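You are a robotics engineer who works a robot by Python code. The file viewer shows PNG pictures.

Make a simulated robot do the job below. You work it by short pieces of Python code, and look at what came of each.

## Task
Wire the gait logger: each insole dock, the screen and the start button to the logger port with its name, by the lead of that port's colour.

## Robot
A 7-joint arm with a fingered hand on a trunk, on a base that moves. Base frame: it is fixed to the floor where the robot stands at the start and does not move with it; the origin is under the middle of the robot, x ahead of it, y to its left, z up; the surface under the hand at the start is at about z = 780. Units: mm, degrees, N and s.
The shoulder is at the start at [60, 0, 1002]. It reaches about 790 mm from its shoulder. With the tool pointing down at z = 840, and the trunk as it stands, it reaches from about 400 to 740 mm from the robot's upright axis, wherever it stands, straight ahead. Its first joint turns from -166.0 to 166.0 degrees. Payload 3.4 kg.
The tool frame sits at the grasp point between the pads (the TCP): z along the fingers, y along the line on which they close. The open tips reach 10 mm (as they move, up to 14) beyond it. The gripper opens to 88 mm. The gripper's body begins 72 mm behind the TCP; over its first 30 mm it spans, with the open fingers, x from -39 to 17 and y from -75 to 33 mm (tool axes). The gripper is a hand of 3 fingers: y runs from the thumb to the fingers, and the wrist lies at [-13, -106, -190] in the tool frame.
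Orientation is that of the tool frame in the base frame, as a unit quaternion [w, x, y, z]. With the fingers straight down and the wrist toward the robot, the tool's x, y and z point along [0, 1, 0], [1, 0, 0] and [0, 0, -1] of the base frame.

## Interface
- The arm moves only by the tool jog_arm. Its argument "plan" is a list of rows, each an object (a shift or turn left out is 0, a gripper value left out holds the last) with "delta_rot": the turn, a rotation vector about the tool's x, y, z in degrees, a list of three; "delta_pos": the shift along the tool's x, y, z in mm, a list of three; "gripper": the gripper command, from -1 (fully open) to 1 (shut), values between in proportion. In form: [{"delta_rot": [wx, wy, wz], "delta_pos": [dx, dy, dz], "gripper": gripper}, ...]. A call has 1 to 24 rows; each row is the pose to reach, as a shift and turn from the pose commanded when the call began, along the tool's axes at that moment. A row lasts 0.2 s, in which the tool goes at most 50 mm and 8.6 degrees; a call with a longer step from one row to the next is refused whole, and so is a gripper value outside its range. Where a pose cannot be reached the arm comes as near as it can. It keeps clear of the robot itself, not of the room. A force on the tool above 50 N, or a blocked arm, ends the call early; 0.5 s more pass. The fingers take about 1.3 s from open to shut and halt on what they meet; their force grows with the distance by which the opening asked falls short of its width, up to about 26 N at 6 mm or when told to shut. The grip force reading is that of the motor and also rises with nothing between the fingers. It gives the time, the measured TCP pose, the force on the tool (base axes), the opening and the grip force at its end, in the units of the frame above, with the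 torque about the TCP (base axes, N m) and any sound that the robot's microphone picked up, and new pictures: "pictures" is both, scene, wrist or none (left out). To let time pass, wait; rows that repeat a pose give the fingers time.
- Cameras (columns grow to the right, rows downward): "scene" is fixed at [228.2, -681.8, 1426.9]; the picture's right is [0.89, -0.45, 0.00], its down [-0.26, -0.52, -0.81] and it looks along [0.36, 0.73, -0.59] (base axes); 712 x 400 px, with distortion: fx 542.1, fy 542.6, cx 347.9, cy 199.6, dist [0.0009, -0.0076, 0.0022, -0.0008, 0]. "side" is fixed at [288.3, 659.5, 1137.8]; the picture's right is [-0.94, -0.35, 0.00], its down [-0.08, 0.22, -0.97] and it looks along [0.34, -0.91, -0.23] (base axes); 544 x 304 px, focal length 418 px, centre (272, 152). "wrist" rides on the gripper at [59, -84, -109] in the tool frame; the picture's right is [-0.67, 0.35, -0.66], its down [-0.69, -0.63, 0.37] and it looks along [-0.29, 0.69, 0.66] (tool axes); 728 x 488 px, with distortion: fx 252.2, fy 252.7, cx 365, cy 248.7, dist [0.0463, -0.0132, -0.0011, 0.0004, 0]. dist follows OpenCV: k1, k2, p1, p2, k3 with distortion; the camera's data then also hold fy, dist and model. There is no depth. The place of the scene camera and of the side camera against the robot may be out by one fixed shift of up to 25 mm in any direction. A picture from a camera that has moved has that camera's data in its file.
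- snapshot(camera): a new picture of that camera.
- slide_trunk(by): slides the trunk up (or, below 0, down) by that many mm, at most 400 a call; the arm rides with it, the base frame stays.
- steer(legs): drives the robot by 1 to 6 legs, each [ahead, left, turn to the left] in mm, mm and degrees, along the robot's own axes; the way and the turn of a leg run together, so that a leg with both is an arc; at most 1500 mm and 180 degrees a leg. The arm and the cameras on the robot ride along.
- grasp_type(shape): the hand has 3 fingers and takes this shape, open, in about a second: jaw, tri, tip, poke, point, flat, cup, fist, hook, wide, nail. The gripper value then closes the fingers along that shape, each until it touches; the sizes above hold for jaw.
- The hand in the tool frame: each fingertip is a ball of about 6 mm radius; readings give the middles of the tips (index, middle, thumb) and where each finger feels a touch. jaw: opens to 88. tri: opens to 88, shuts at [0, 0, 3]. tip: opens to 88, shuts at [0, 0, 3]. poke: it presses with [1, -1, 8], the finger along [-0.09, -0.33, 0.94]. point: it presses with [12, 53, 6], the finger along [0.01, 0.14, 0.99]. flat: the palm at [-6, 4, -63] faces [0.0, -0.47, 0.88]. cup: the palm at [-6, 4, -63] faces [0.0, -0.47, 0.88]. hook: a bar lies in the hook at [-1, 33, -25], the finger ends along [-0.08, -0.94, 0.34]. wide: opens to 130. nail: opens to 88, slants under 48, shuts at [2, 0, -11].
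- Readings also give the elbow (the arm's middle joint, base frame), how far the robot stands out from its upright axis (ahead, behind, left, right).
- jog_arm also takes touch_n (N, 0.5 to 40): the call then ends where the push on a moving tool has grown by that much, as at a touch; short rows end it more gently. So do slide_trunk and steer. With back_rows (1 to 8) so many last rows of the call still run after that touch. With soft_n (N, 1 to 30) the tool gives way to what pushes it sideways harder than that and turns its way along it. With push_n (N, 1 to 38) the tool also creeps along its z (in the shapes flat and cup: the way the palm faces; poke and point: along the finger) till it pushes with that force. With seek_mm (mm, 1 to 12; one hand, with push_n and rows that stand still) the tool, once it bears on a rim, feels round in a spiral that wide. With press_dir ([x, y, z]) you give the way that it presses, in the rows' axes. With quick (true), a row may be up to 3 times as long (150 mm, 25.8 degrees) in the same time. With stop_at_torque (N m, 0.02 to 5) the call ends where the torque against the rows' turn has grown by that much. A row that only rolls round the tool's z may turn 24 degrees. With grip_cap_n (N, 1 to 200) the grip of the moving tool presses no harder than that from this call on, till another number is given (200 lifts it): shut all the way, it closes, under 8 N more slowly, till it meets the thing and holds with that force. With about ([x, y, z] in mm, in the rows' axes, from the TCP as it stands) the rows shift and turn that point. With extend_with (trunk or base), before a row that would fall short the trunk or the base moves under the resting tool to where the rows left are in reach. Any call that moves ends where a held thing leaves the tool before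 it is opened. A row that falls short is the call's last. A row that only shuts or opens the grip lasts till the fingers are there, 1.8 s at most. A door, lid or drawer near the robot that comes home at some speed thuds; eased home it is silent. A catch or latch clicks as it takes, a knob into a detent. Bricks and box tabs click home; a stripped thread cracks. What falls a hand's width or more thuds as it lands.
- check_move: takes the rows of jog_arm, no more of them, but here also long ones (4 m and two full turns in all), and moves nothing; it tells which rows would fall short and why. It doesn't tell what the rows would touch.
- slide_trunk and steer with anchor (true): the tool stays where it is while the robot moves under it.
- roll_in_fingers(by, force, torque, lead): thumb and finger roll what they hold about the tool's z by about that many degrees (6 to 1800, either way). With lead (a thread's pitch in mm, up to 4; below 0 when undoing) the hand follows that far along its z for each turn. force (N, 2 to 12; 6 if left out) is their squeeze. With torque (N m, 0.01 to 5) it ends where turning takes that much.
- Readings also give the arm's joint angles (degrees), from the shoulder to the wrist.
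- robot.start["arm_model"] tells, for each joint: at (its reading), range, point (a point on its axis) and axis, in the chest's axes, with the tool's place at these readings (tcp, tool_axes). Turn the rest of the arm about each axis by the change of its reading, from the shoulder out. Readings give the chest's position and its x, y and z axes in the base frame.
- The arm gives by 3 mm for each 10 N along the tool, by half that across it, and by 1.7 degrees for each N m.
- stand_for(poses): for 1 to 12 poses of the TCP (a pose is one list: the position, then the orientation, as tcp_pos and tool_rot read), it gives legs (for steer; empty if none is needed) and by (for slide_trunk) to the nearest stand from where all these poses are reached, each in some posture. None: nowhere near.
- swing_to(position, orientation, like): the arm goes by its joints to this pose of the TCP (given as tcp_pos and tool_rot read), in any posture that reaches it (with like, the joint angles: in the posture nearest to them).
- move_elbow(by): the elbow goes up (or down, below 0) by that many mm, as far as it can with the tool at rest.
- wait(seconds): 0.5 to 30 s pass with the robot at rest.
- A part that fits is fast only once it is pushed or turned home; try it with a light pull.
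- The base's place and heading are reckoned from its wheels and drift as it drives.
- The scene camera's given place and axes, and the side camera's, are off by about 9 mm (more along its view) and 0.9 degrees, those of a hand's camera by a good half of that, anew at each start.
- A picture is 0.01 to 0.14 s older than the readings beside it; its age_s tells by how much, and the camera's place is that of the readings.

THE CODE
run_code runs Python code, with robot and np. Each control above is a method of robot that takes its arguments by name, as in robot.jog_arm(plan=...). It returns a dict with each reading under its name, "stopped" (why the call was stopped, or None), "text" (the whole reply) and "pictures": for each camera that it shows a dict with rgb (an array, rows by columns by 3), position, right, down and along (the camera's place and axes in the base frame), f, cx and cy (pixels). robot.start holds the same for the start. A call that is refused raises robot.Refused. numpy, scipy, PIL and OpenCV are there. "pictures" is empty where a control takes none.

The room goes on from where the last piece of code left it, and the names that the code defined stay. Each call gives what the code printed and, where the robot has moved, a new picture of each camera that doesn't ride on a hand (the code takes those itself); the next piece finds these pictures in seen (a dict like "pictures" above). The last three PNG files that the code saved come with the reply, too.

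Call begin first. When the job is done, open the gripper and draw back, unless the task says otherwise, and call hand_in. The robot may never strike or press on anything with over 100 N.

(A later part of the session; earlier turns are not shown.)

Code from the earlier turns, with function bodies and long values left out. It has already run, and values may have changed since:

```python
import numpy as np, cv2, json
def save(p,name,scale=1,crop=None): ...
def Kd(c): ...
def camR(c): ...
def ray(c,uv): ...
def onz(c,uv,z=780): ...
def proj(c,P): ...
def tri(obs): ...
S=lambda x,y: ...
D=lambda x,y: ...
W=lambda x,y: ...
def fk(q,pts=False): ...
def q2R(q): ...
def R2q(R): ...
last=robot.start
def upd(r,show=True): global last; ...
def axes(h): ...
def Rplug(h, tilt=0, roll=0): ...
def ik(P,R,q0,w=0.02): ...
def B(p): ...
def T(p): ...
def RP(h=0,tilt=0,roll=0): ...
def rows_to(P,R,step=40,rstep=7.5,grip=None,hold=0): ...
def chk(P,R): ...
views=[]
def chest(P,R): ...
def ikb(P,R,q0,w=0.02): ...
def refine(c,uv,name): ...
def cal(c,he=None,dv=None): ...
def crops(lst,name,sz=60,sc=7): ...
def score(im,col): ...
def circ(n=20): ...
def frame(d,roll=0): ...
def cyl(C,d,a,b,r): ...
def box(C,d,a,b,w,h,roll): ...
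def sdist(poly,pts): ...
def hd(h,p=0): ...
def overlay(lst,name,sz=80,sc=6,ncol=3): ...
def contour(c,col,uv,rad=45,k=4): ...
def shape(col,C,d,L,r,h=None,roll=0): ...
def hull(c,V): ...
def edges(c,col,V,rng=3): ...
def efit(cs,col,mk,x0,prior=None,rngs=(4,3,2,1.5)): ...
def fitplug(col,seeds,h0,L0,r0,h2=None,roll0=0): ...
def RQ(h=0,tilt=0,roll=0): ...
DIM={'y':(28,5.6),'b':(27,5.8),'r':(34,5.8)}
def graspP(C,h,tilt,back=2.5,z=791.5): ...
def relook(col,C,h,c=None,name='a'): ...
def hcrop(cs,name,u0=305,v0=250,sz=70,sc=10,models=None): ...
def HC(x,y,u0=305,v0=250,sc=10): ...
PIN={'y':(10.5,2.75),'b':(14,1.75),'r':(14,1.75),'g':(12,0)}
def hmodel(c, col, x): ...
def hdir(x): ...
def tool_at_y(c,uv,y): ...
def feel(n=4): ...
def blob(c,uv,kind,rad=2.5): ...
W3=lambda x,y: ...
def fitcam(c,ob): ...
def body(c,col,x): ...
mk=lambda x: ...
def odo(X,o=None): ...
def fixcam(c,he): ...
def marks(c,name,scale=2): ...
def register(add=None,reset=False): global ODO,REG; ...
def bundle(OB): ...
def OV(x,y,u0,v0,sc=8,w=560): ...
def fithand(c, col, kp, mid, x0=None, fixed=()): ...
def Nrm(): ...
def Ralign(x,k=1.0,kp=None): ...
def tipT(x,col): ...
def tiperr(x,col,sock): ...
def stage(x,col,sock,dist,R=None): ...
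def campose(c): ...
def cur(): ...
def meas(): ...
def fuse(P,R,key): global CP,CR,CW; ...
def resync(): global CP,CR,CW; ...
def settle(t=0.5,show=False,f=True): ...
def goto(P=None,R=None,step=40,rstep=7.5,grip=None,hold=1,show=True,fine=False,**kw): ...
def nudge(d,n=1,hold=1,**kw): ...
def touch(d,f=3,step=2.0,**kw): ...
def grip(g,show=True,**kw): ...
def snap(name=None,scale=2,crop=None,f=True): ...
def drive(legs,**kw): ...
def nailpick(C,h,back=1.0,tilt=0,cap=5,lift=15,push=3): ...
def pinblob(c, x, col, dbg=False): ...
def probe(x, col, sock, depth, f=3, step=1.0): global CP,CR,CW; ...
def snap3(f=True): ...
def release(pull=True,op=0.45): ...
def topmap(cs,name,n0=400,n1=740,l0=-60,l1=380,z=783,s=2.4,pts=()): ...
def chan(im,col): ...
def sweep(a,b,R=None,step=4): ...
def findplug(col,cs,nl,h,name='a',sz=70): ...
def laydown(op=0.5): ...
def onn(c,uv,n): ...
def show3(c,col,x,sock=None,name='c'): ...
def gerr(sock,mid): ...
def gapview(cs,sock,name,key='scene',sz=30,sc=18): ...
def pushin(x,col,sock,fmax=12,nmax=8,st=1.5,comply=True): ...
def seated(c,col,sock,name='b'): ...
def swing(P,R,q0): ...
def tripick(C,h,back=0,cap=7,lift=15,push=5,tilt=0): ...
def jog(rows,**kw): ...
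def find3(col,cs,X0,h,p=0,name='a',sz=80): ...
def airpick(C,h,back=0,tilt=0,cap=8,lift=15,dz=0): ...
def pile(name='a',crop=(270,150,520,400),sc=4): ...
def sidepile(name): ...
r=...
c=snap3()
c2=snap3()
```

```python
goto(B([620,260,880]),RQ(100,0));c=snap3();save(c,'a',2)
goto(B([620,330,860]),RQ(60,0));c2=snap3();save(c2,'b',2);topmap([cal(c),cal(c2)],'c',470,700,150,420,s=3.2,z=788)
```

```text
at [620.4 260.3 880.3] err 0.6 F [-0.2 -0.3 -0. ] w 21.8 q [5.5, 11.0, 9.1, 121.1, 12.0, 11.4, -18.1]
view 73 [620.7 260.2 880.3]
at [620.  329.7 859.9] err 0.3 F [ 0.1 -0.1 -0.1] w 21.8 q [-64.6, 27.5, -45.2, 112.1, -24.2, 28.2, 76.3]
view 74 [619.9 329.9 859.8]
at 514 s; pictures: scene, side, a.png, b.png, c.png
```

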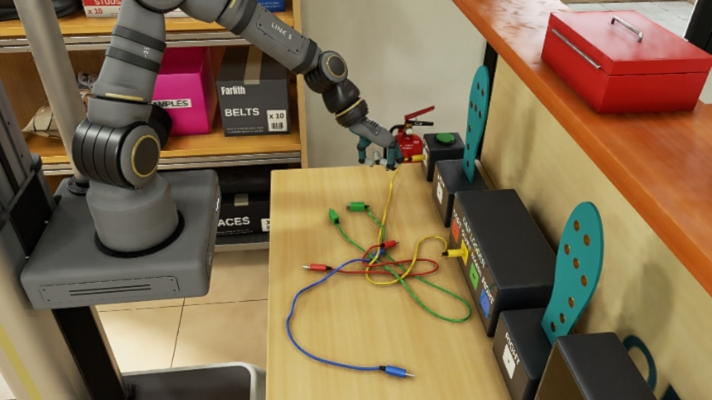

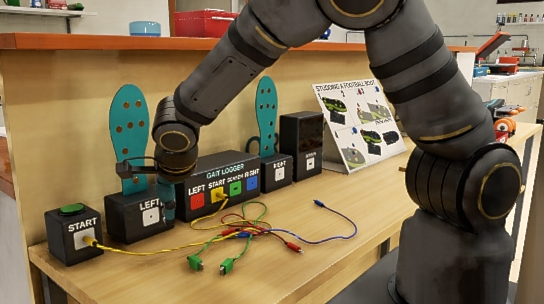

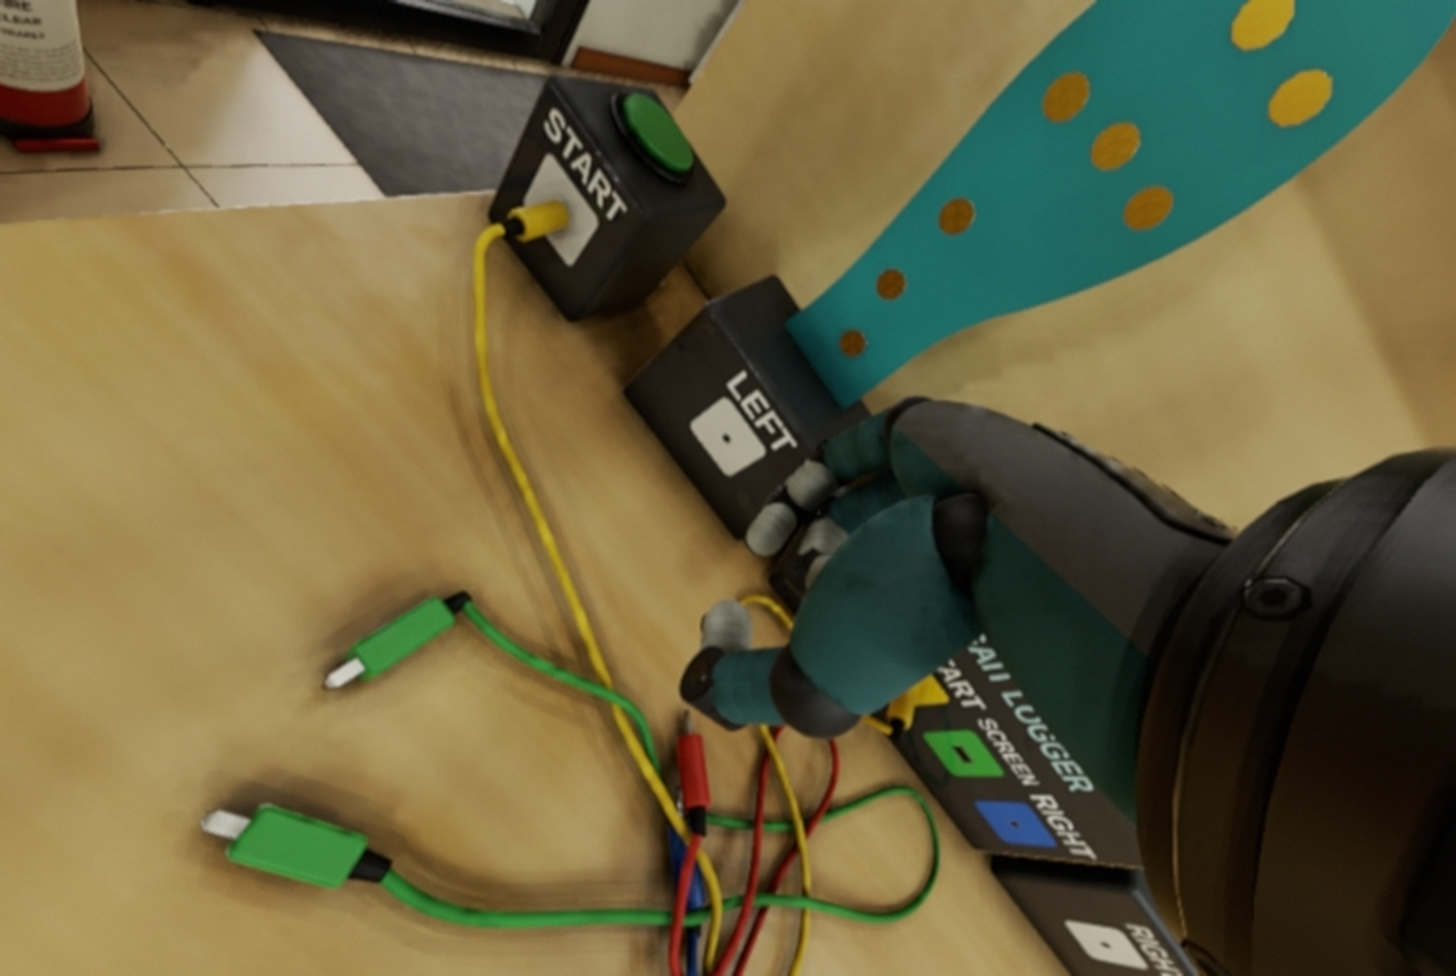

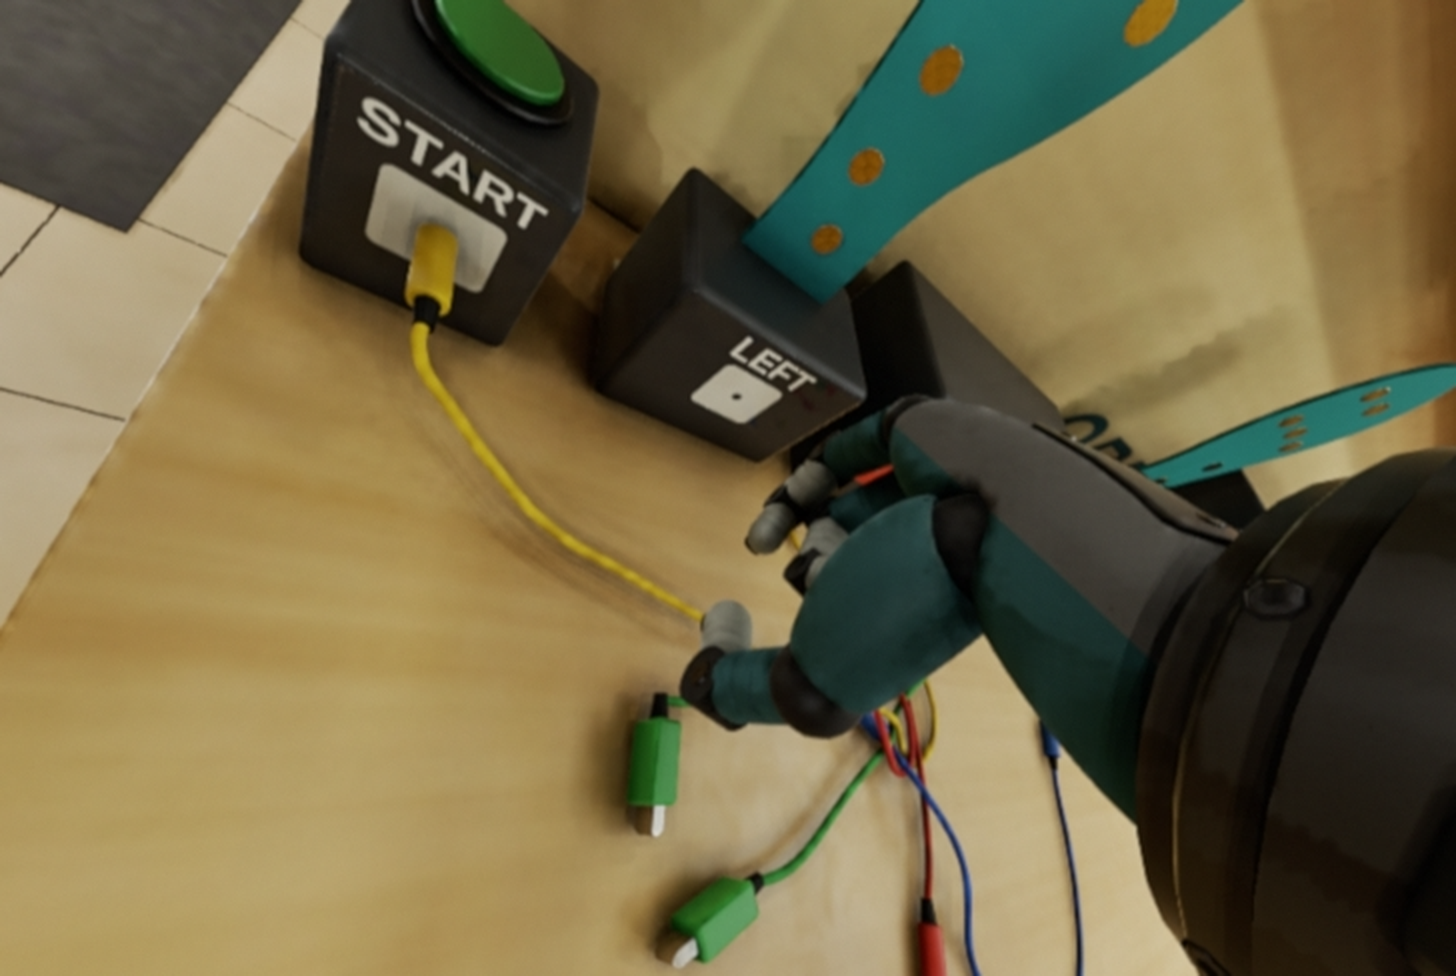

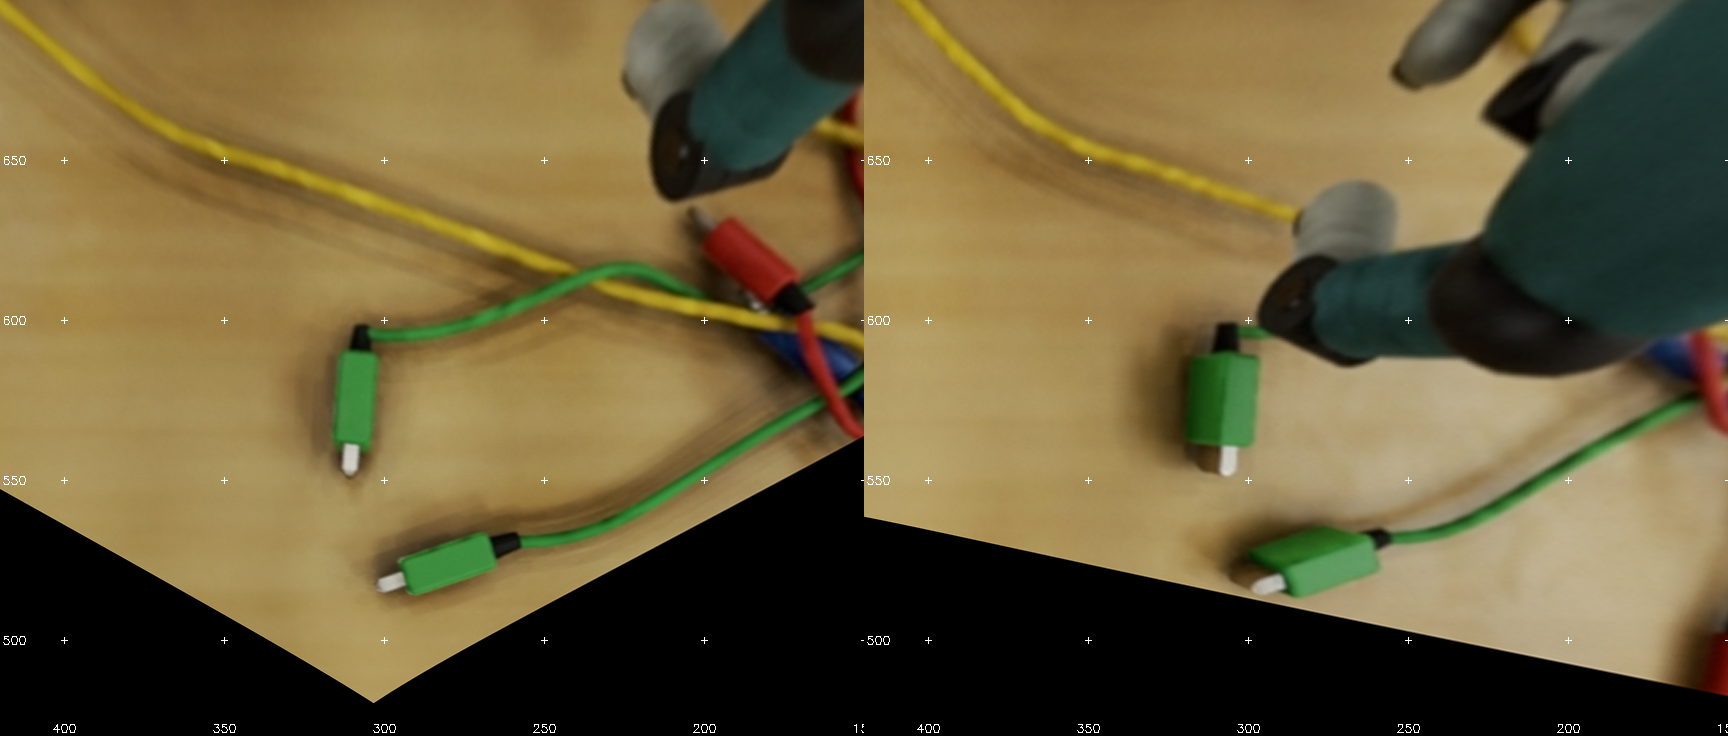

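```python
upd(robot.grasp_type(shape='poke'),False);settle()
def topple(nl,dirh,R,z=799.5,run=30):
    tip=np.array([2.0,0.5,3.0]);d=hd(dirh);P=B([nl[0],nl[1],z])-d*16-R@tip
    goto(P+[0,0,30],R,step=25,show=False);goto(P,R,step=10,fine=True)
    nudge(T(d*run),12);print('F',T(last['ft_force']),last.get('touch'));nudge([0,0,40],3);settle()
topple((575,309),86,RP(-90,0))
goto(B([620,260,870]),RQ(100,0));c=snap3();save(c,'a',2)
```

```text
at [573.  291.5 802.5] err 0.6 F [-0.2  0.5 -0.1] w 0.0 q [-55.2, 22.3, -43.6, 133.3, -36.0, -6.9, 56.3]
F [-0.3 -0.1 -0.2] None
at [618.9 260.1 870.4] err 1.2 F [ 0.  -0.3  0. ] w 0.0 q [11.2, 11.8, 15.0, 122.6, 7.0, 9.1, -13.7]
view 75 [618.5 260.1 870.6]
at 527 s; pictures: scene, side, a.png
```

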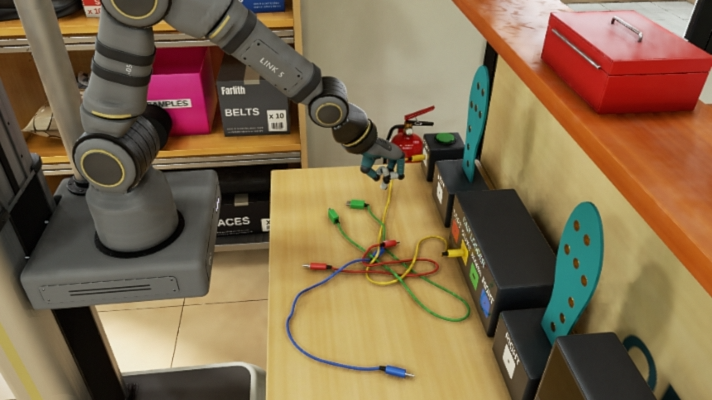

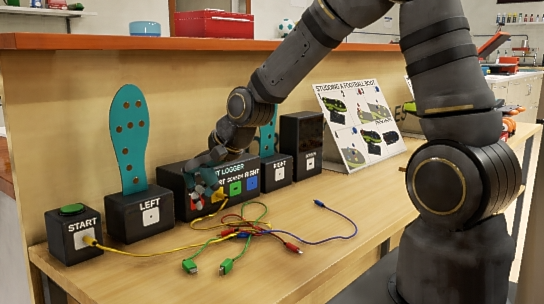

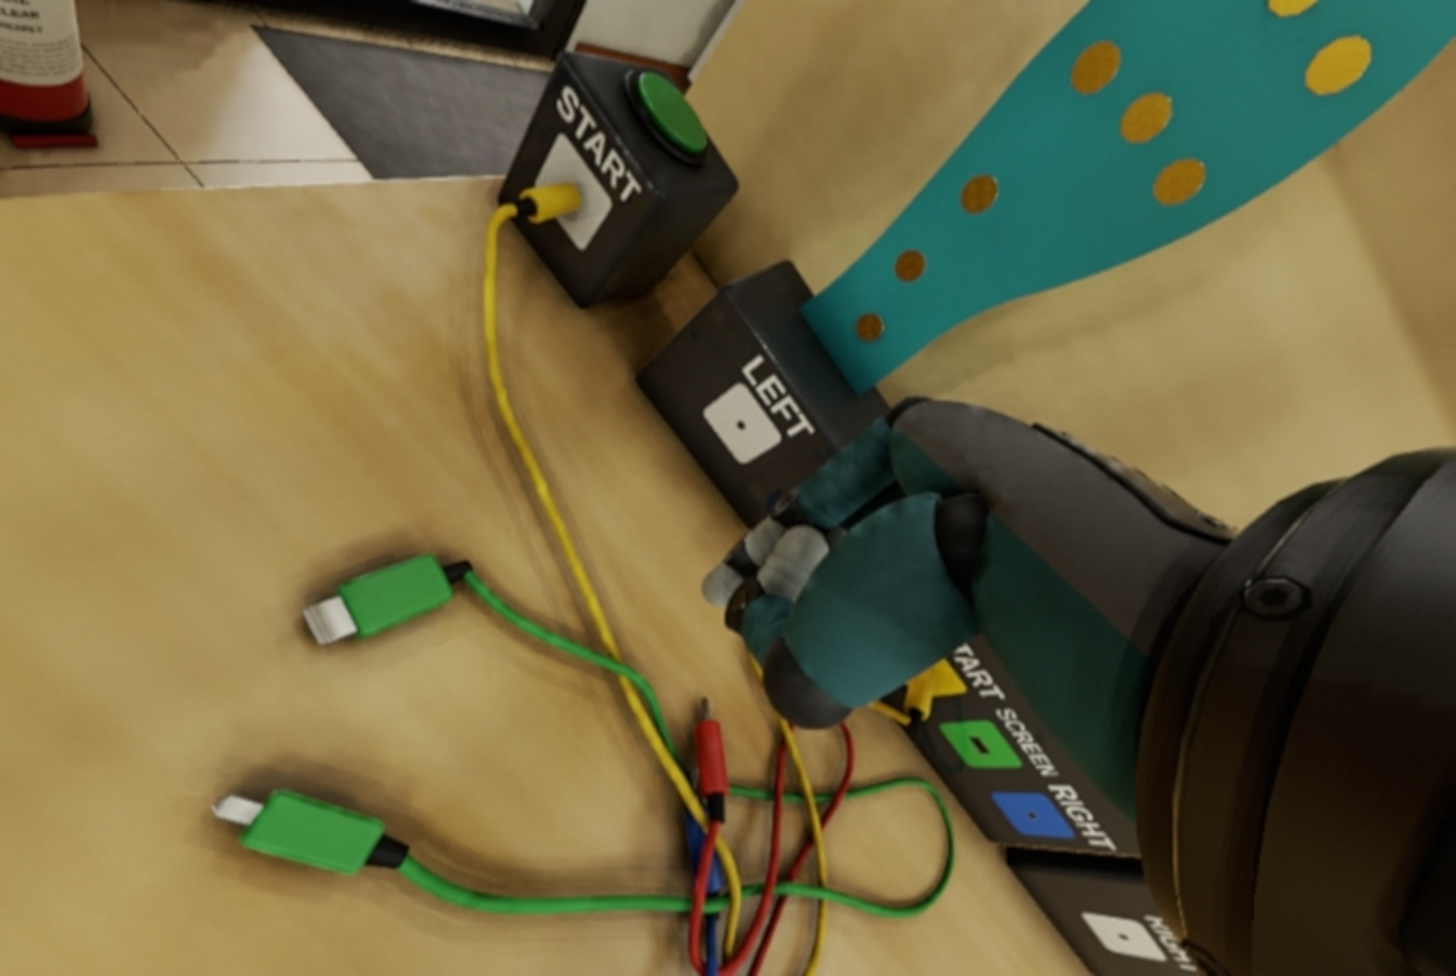

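```python
topple((525,280),18,RQ(30,0))
upd(robot.grasp_type(shape='nail'),False);grip(0.4,grip_cap_n=5)
goto(B([600,260,870]),RQ(100,0));c=snap3();save(c,'a',2)
goto(B([610,300,850]),RQ(60,0));c2=snap3();topmap([cal(c),cal(c2)],'c',470,700,110,380,s=3.2,z=788)
```

```text
at [507.8 274.6 802.5] err 0.1 F [-0.2 -0.  -0.7] w 0.0 q [-72.4, 24.6, -45.0, 130.9, -34.4, 36.6, 119.0]
F [ 0.8 -0.3 -0.3] None
grip 26.0 0.1 None
at [600.8 260.5 870. ] err 0.9 F [ 0.1 -0.1  0.3] w 26.7 q [9.5, 9.0, 13.6, 126.3, 11.3, 8.2, -17.1]
view 76 [601.3 260.5 869.9]
at [610.3 300.  850.3] err 0.4 F [-0.2  0.5 -0.3] w 26.7 q [-66.4, 26.8, -50.5, 117.7, -22.4, 22.6, 72.8]
view 77 [610.8 300.1 850.4]
at 546 s; pictures: scene, side, a.png, c.png
```

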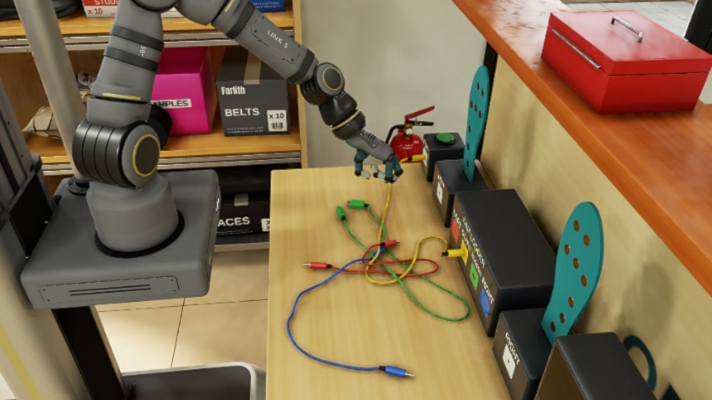

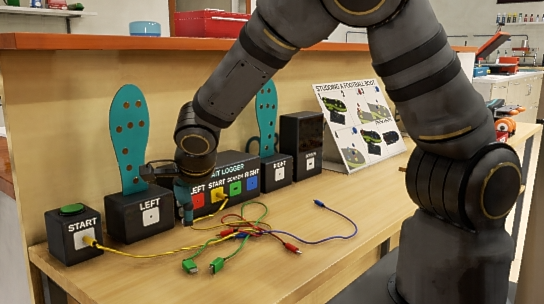

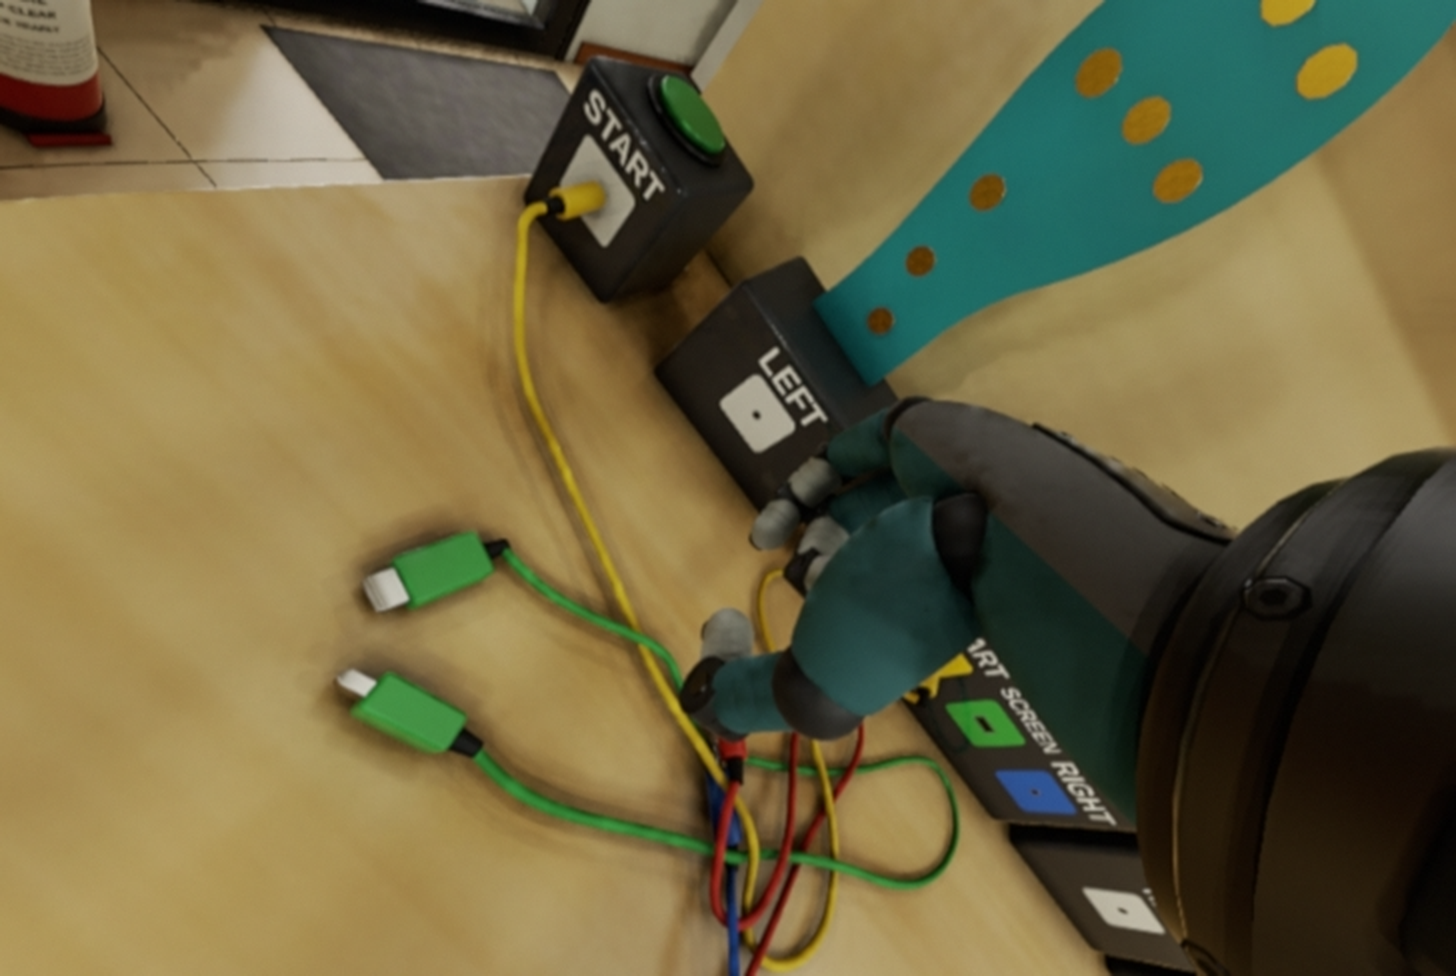

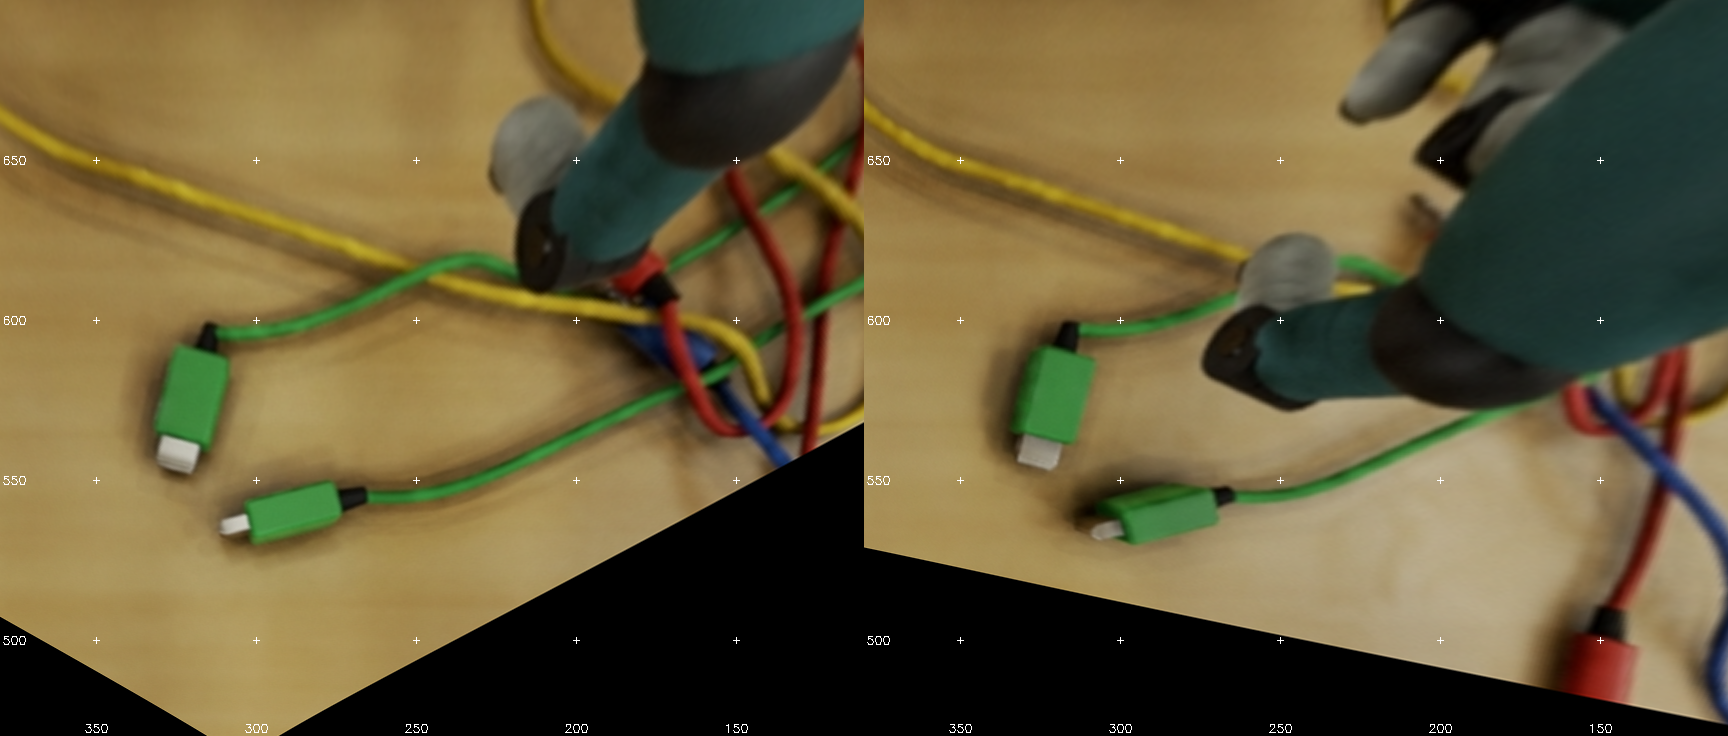

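```python
grip(0.52,grip_cap_n=5)
goto(B([620,190,860]),RQ(50,0));c=snap3();save(c,'b',2)
X,e=tri([(cal(views[75]),W(711,757)),(cal(views[71]),W(467,503)),(cal(views[72]),W(497,637))]);print(T(X),e)
C,h,p=find3('r',[views[75],c],T(X),50,-20)
```

```text
grip 20.3 0.0 None
resync [-1.5  1.5  4. ]
at [618.5 191.5 864. ] err 4.5 F [-0.2 -0.2  0.2] w 20.5 q [-53.7, 23.7, -52.9, 119.0, -21.4, 21.1, 66.0]
view 78 [618.2 191.3 863.4]
[619.9 188.  790.2] [1.3, 1.2, 2.1]
plug [619.6 190.2 791.9] [ 21.  -30.9] 0.25
at 549 s; pictures: scene, side, b.png, a.png
```

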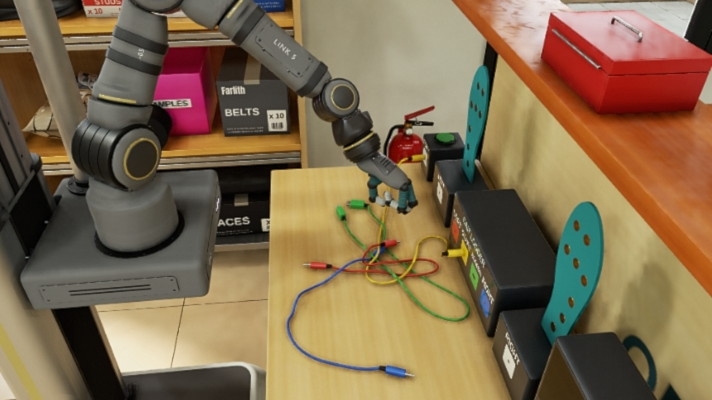

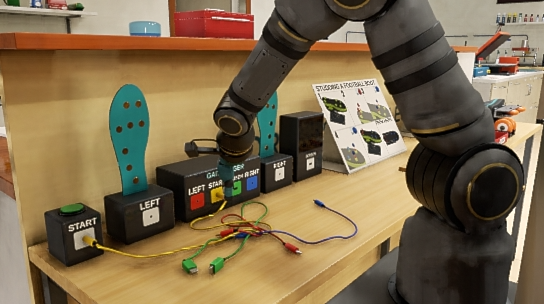

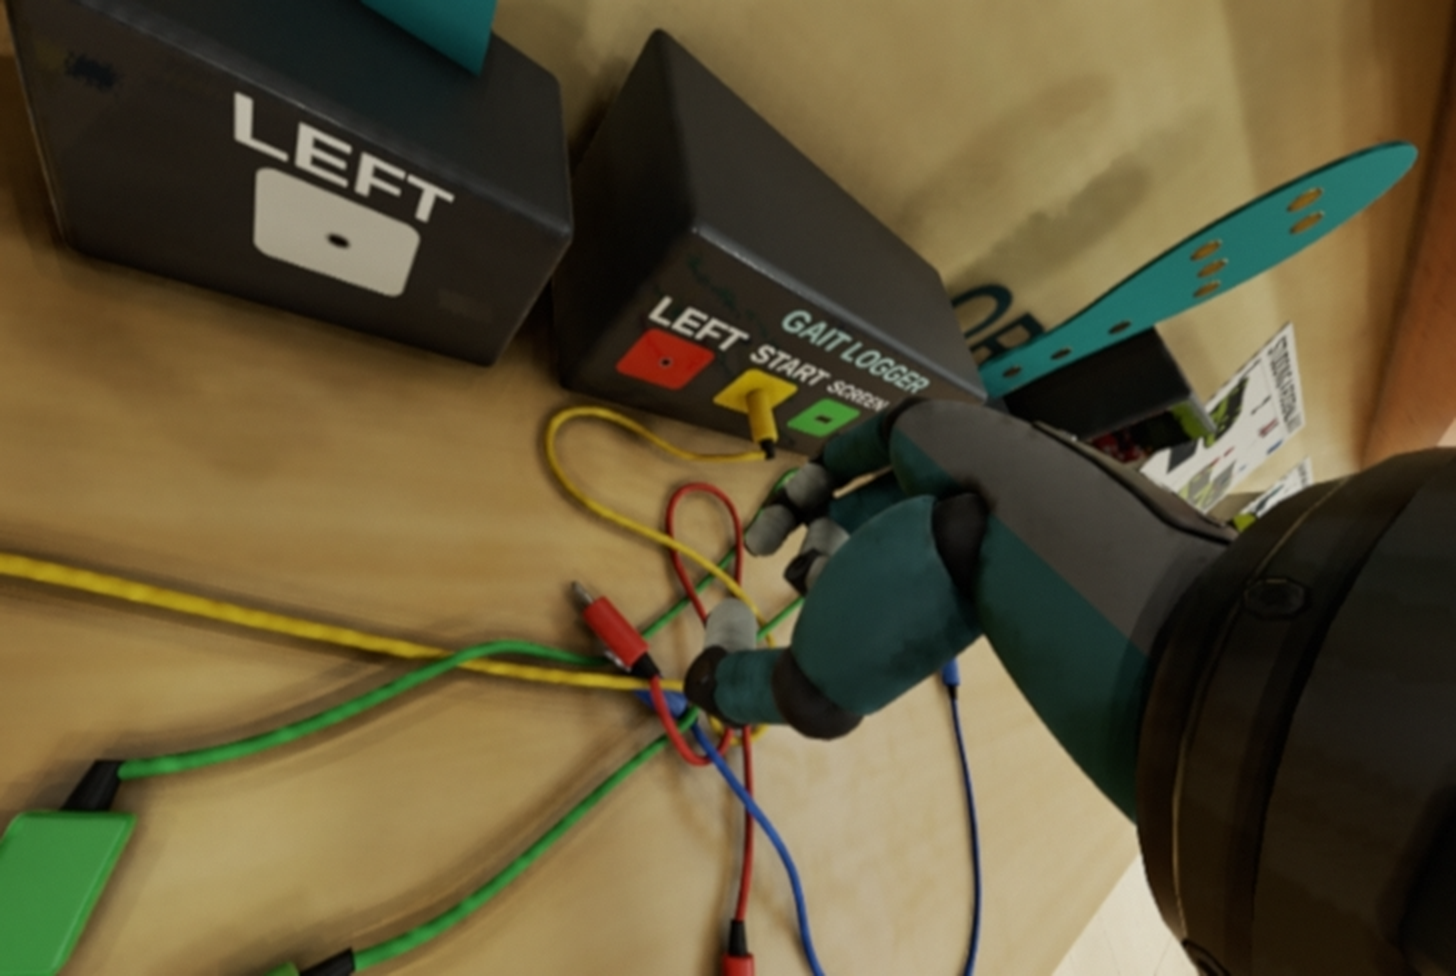

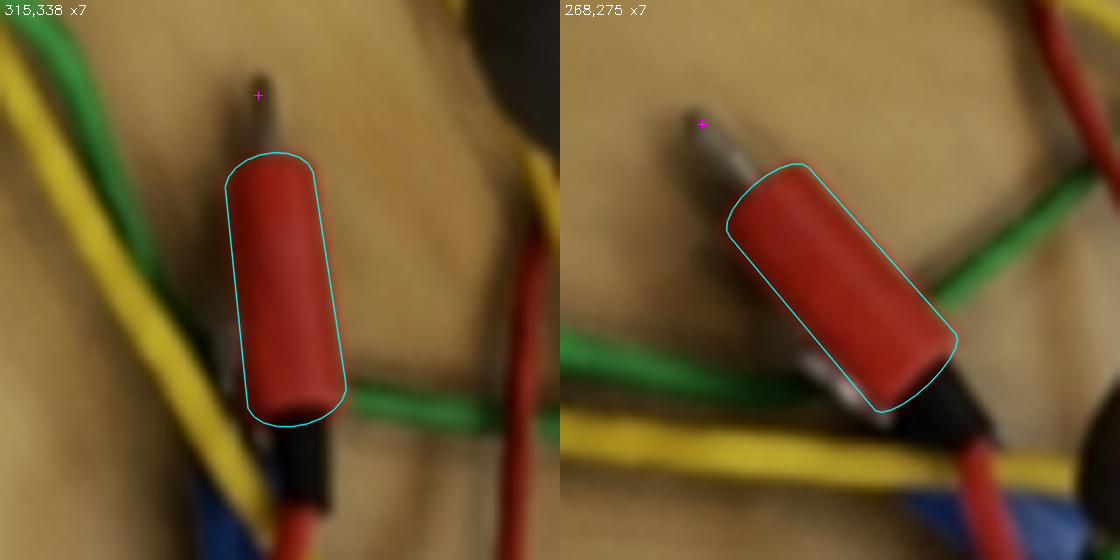

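```python
r=airpick(B([620,189.5,792.3]),24,back=0,cap=8,lift=25)
c=snap3();save(c,'a',2)
if not r['stopped']: r=goto(B([570,215,812]),RQ(80,0),step=8,rstep=5,hold=0)
if not r['stopped']: r=goto(B([528,195,795]),RQ(135,0),step=8,rstep=5)
if not r['stopped']: laydown()
goto(B([600,190,870]),RQ(100,0));c=snap3();save(c,'b',2)
```

```text
at [618.4 188.5 805.7] err 0.6 F [-0.1  0.1 -0. ] w 20.5 q [-52.4, 43.1, -50.5, 109.4, -8.4, 32.5, 86.1]
at [617.9 188.6 781.1] err 0.3 F [0.4 0.  0.4] w 20.5 q [-51.1, 46.8, -48.5, 109.2, -7.1, 29.7, 87.4]
None
[[3.1, 6.6, -10.7], [-6.9, -2.8, -44.6], [1.9, -12.2, -12.4]] [[2.4, 3.4, -11.1], None, [1.6, -7.9, -11.6]] 7.5
at [618.3 188.3 806. ] err 0.5 F [ 0.2 -0.1 -0.3] w 7.4 q [-52.2, 42.9, -50.6, 109.5, -8.3, 32.4, 85.8]
[[3.1, 6.6, -10.7], [-6.6, -2.4, -49.3], [1.9, -12.2, -12.4]] [[3.1, 3.8, -10.0], None, [2.1, -8.0, -11.5]]
view 79 [618.4 187.9 805.9]
at [570.6 215.2 812. ] err 0.6 F [-0.2 -0.5 -0.1] w 7.4 q [-48.2, 18.7, -47.9, 136.1, -37.1, -6.4, 54.8]
at [527.9 194.1 794.8] err 0.9 F [-0.1 -0.1 -0.2] w 7.1 q [-17.7, 23.7, -39.5, 132.2, -96.0, -47.0, 47.1]
touch [528.5 195.5 778.7] F [0.1 0.3 0.5] stop None
grip 22.8 0.0 None
at [600.1 189.9 869.9] err 0.2 F [-0.2 -0.2 -0. ] w 22.9 q [-33.4, 12.6, -45.3, 125.7, -112.8, -21.4, 102.9]
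view 80 [600.3 190.  869.9]
at 575 s; pictures: scene, side, a.png, b.png
```

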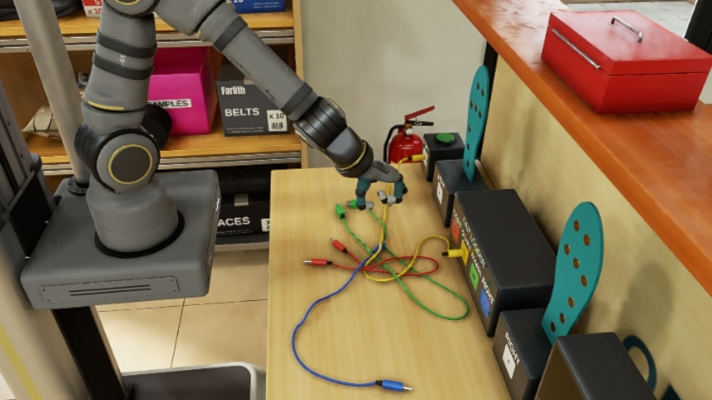

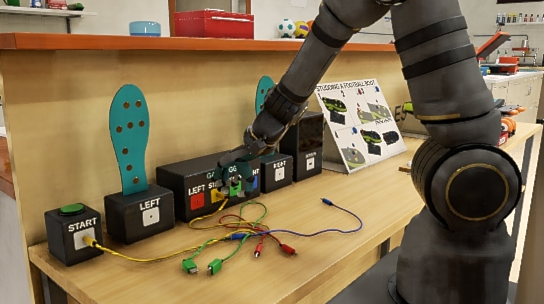

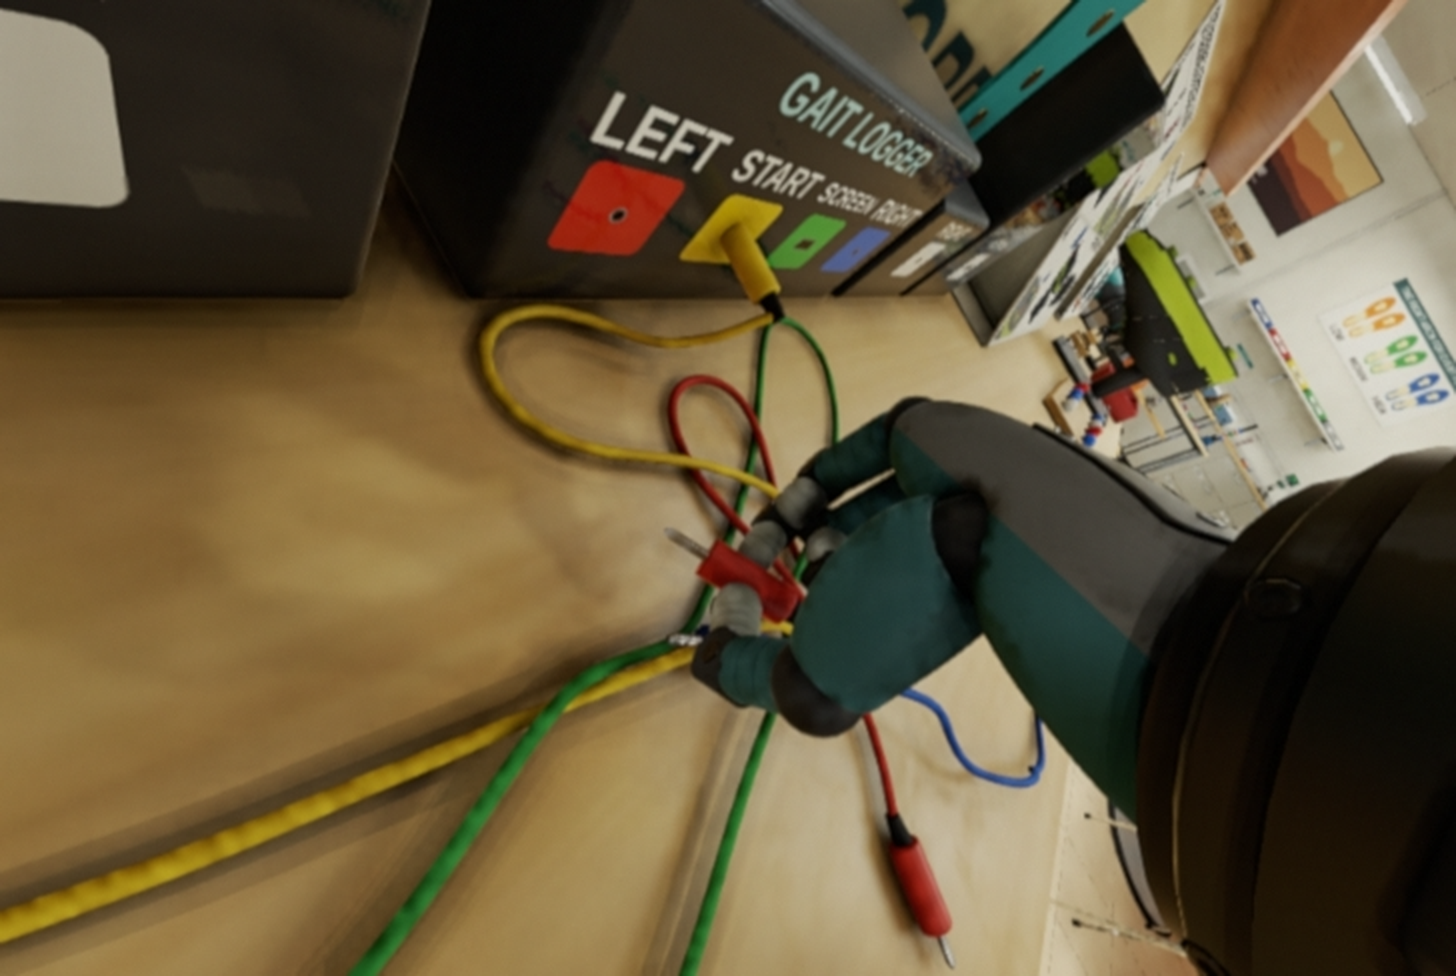

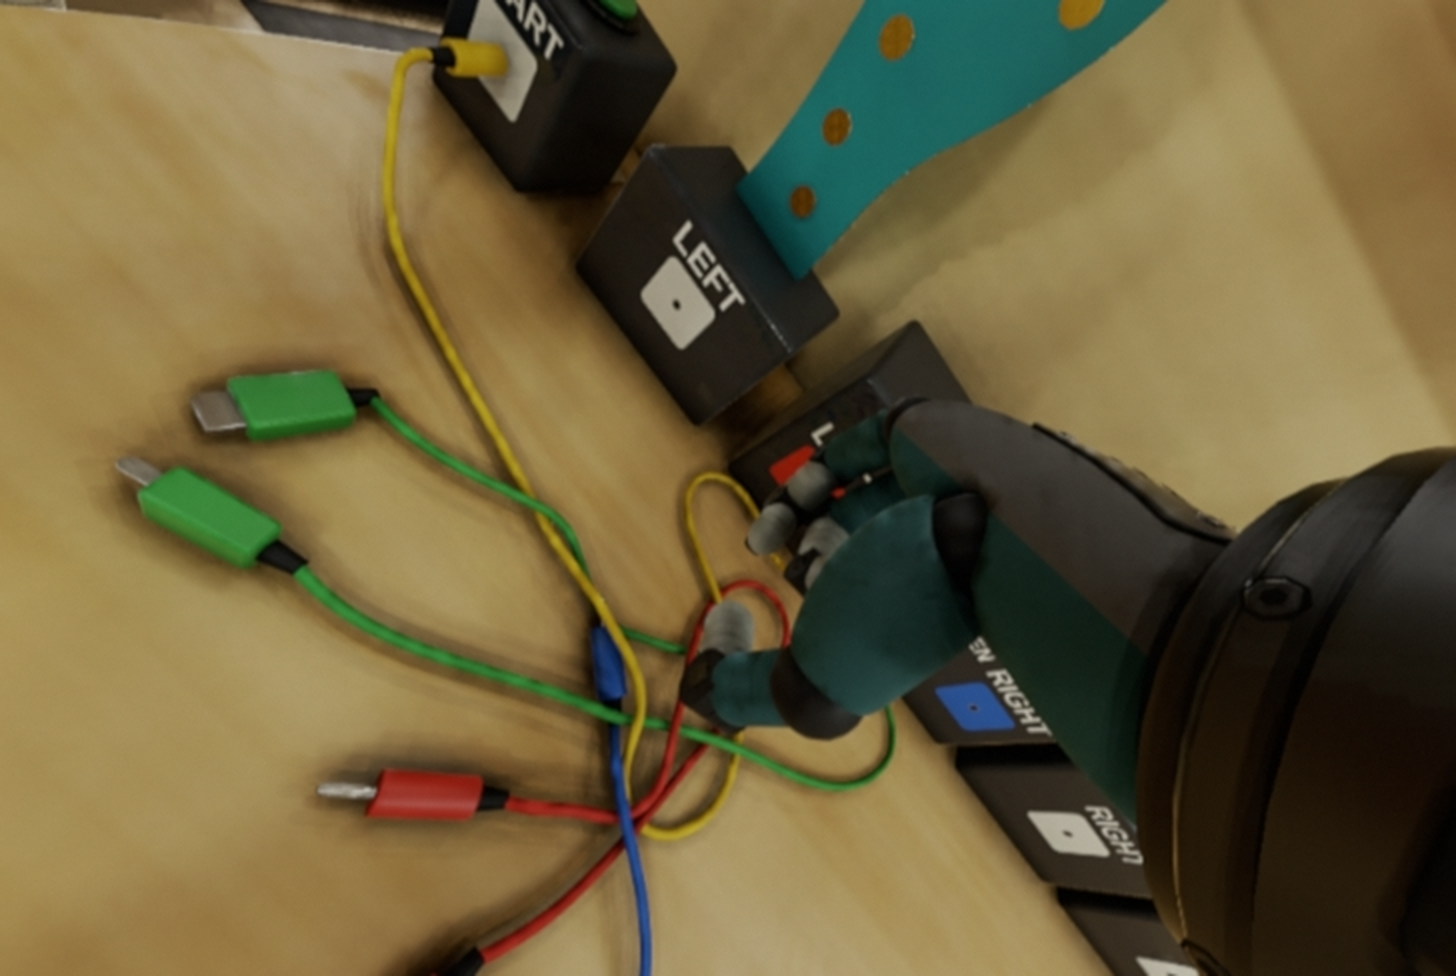

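```python
DIM['g']=(27.5,16.3,10.6);PIN['g']=(11,0)
def findg(cs,nl,h,edge,name='a',sz=80):
    L,w,t=DIM['g'];w,t=(t,w) if edge else (w,t);cs=[cal(c) for c in cs];C=B([nl[0],nl[1],0]);zc=780.6+t/2
    mk=lambda x:box(np.array([x[0],x[1],zc]),hd(x[2]),-L/2,L/2,w,t,0)
    x,m=efit(cs,'g',mk,[C[0],C[1],h],rngs=(10,8,6,4,3,2));C=np.array([x[0],x[1],zc]);print('plug',T(C),round(x[2],1),round(m,2))
    overlay([(c,[mk(x),C+hd(x[2])*(L/2+11)],C) for c in cs],name,sz,560//sz);return C,x[2]
C,h=findg([views[76],views[80]],(541,286),103,True)
swing(B([580,260,900]),RQ(100,0),[0,5,5,125,0,10,0])
goto(C+[0,0,25],RQ(h,0),step=20)
nailpick(C,h,back=0,lift=25,cap=6);grip(1,grip_cap_n=12);feel(2);c=snap3();save(c,'b',2)
```

```text
plug [539.9 289.1 788.8] 103.5 0.6
like [  0.9   0.3   4.7 129.7  15.4  13.7 -19.8] 0.0
None [4.8, 0.2, 8.3, 129.7, 15.0, 13.7, -19.8]
at [540.2 289.4 814.2] err 0.6 F [-0.1  0.2 -0.2] w 22.9 q [46.9, 15.9, 56.8, 140.8, 48.4, -10.5, -58.9]
at [540.6 287.3 782.6] err 0.3 F [-0.3 -0.   0.1] w 22.9 q [45.8, 27.2, 54.5, 140.3, 41.3, -19.1, -59.0]
touch [541.8 288.  776.3] F [0.3 0.2 1.1] stop stopped in row 10: the force on the tool changed by as much 
[542.1 287.6 774.2] [[1.5, 17.1, -11.1], [-7.2, -3.1, -38.2], [2.2, -18.6, -11.8]] [[5.1, 14.0, -5.0], None, None]
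[541.9 287.  774. ] [[3.0, 7.5, -11.0], [-7.6, -3.0, -44.8], [1.4, -14.1, -11.9]] [[3.2, 4.9, -8.4], None, [2.4, -8.2, -11.2]] 8.2
at [542.3 287.9 799.6] err 1.1 F [ 0.4  0.1 -0.2] w 6.3 q [45.3, 21.6, 54.6, 140.1, 44.2, -14.5, -58.5]
[[2.8, 7.9, -9.9], [-6.6, -1.1, -49.0], [2.6, -11.8, -11.3]] [[0.9, 4.0, -9.7], None, [1.4, -7.5, -9.6]]
grip 6.3 11.5 None
tips [[2.8, 7.9, -9.9], [-6.6, -1.1, -49.0], [2.6, -11.8, -11.3]] touch [[0.3, 3.6, -7.0], [nan, nan, nan], [1.2, -8.0, -8.0]] w 6.2 gf 11.8
view 81 [542.6 288.1 799.4]
at 591 s; pictures: scene, side, a.png, b.png
```

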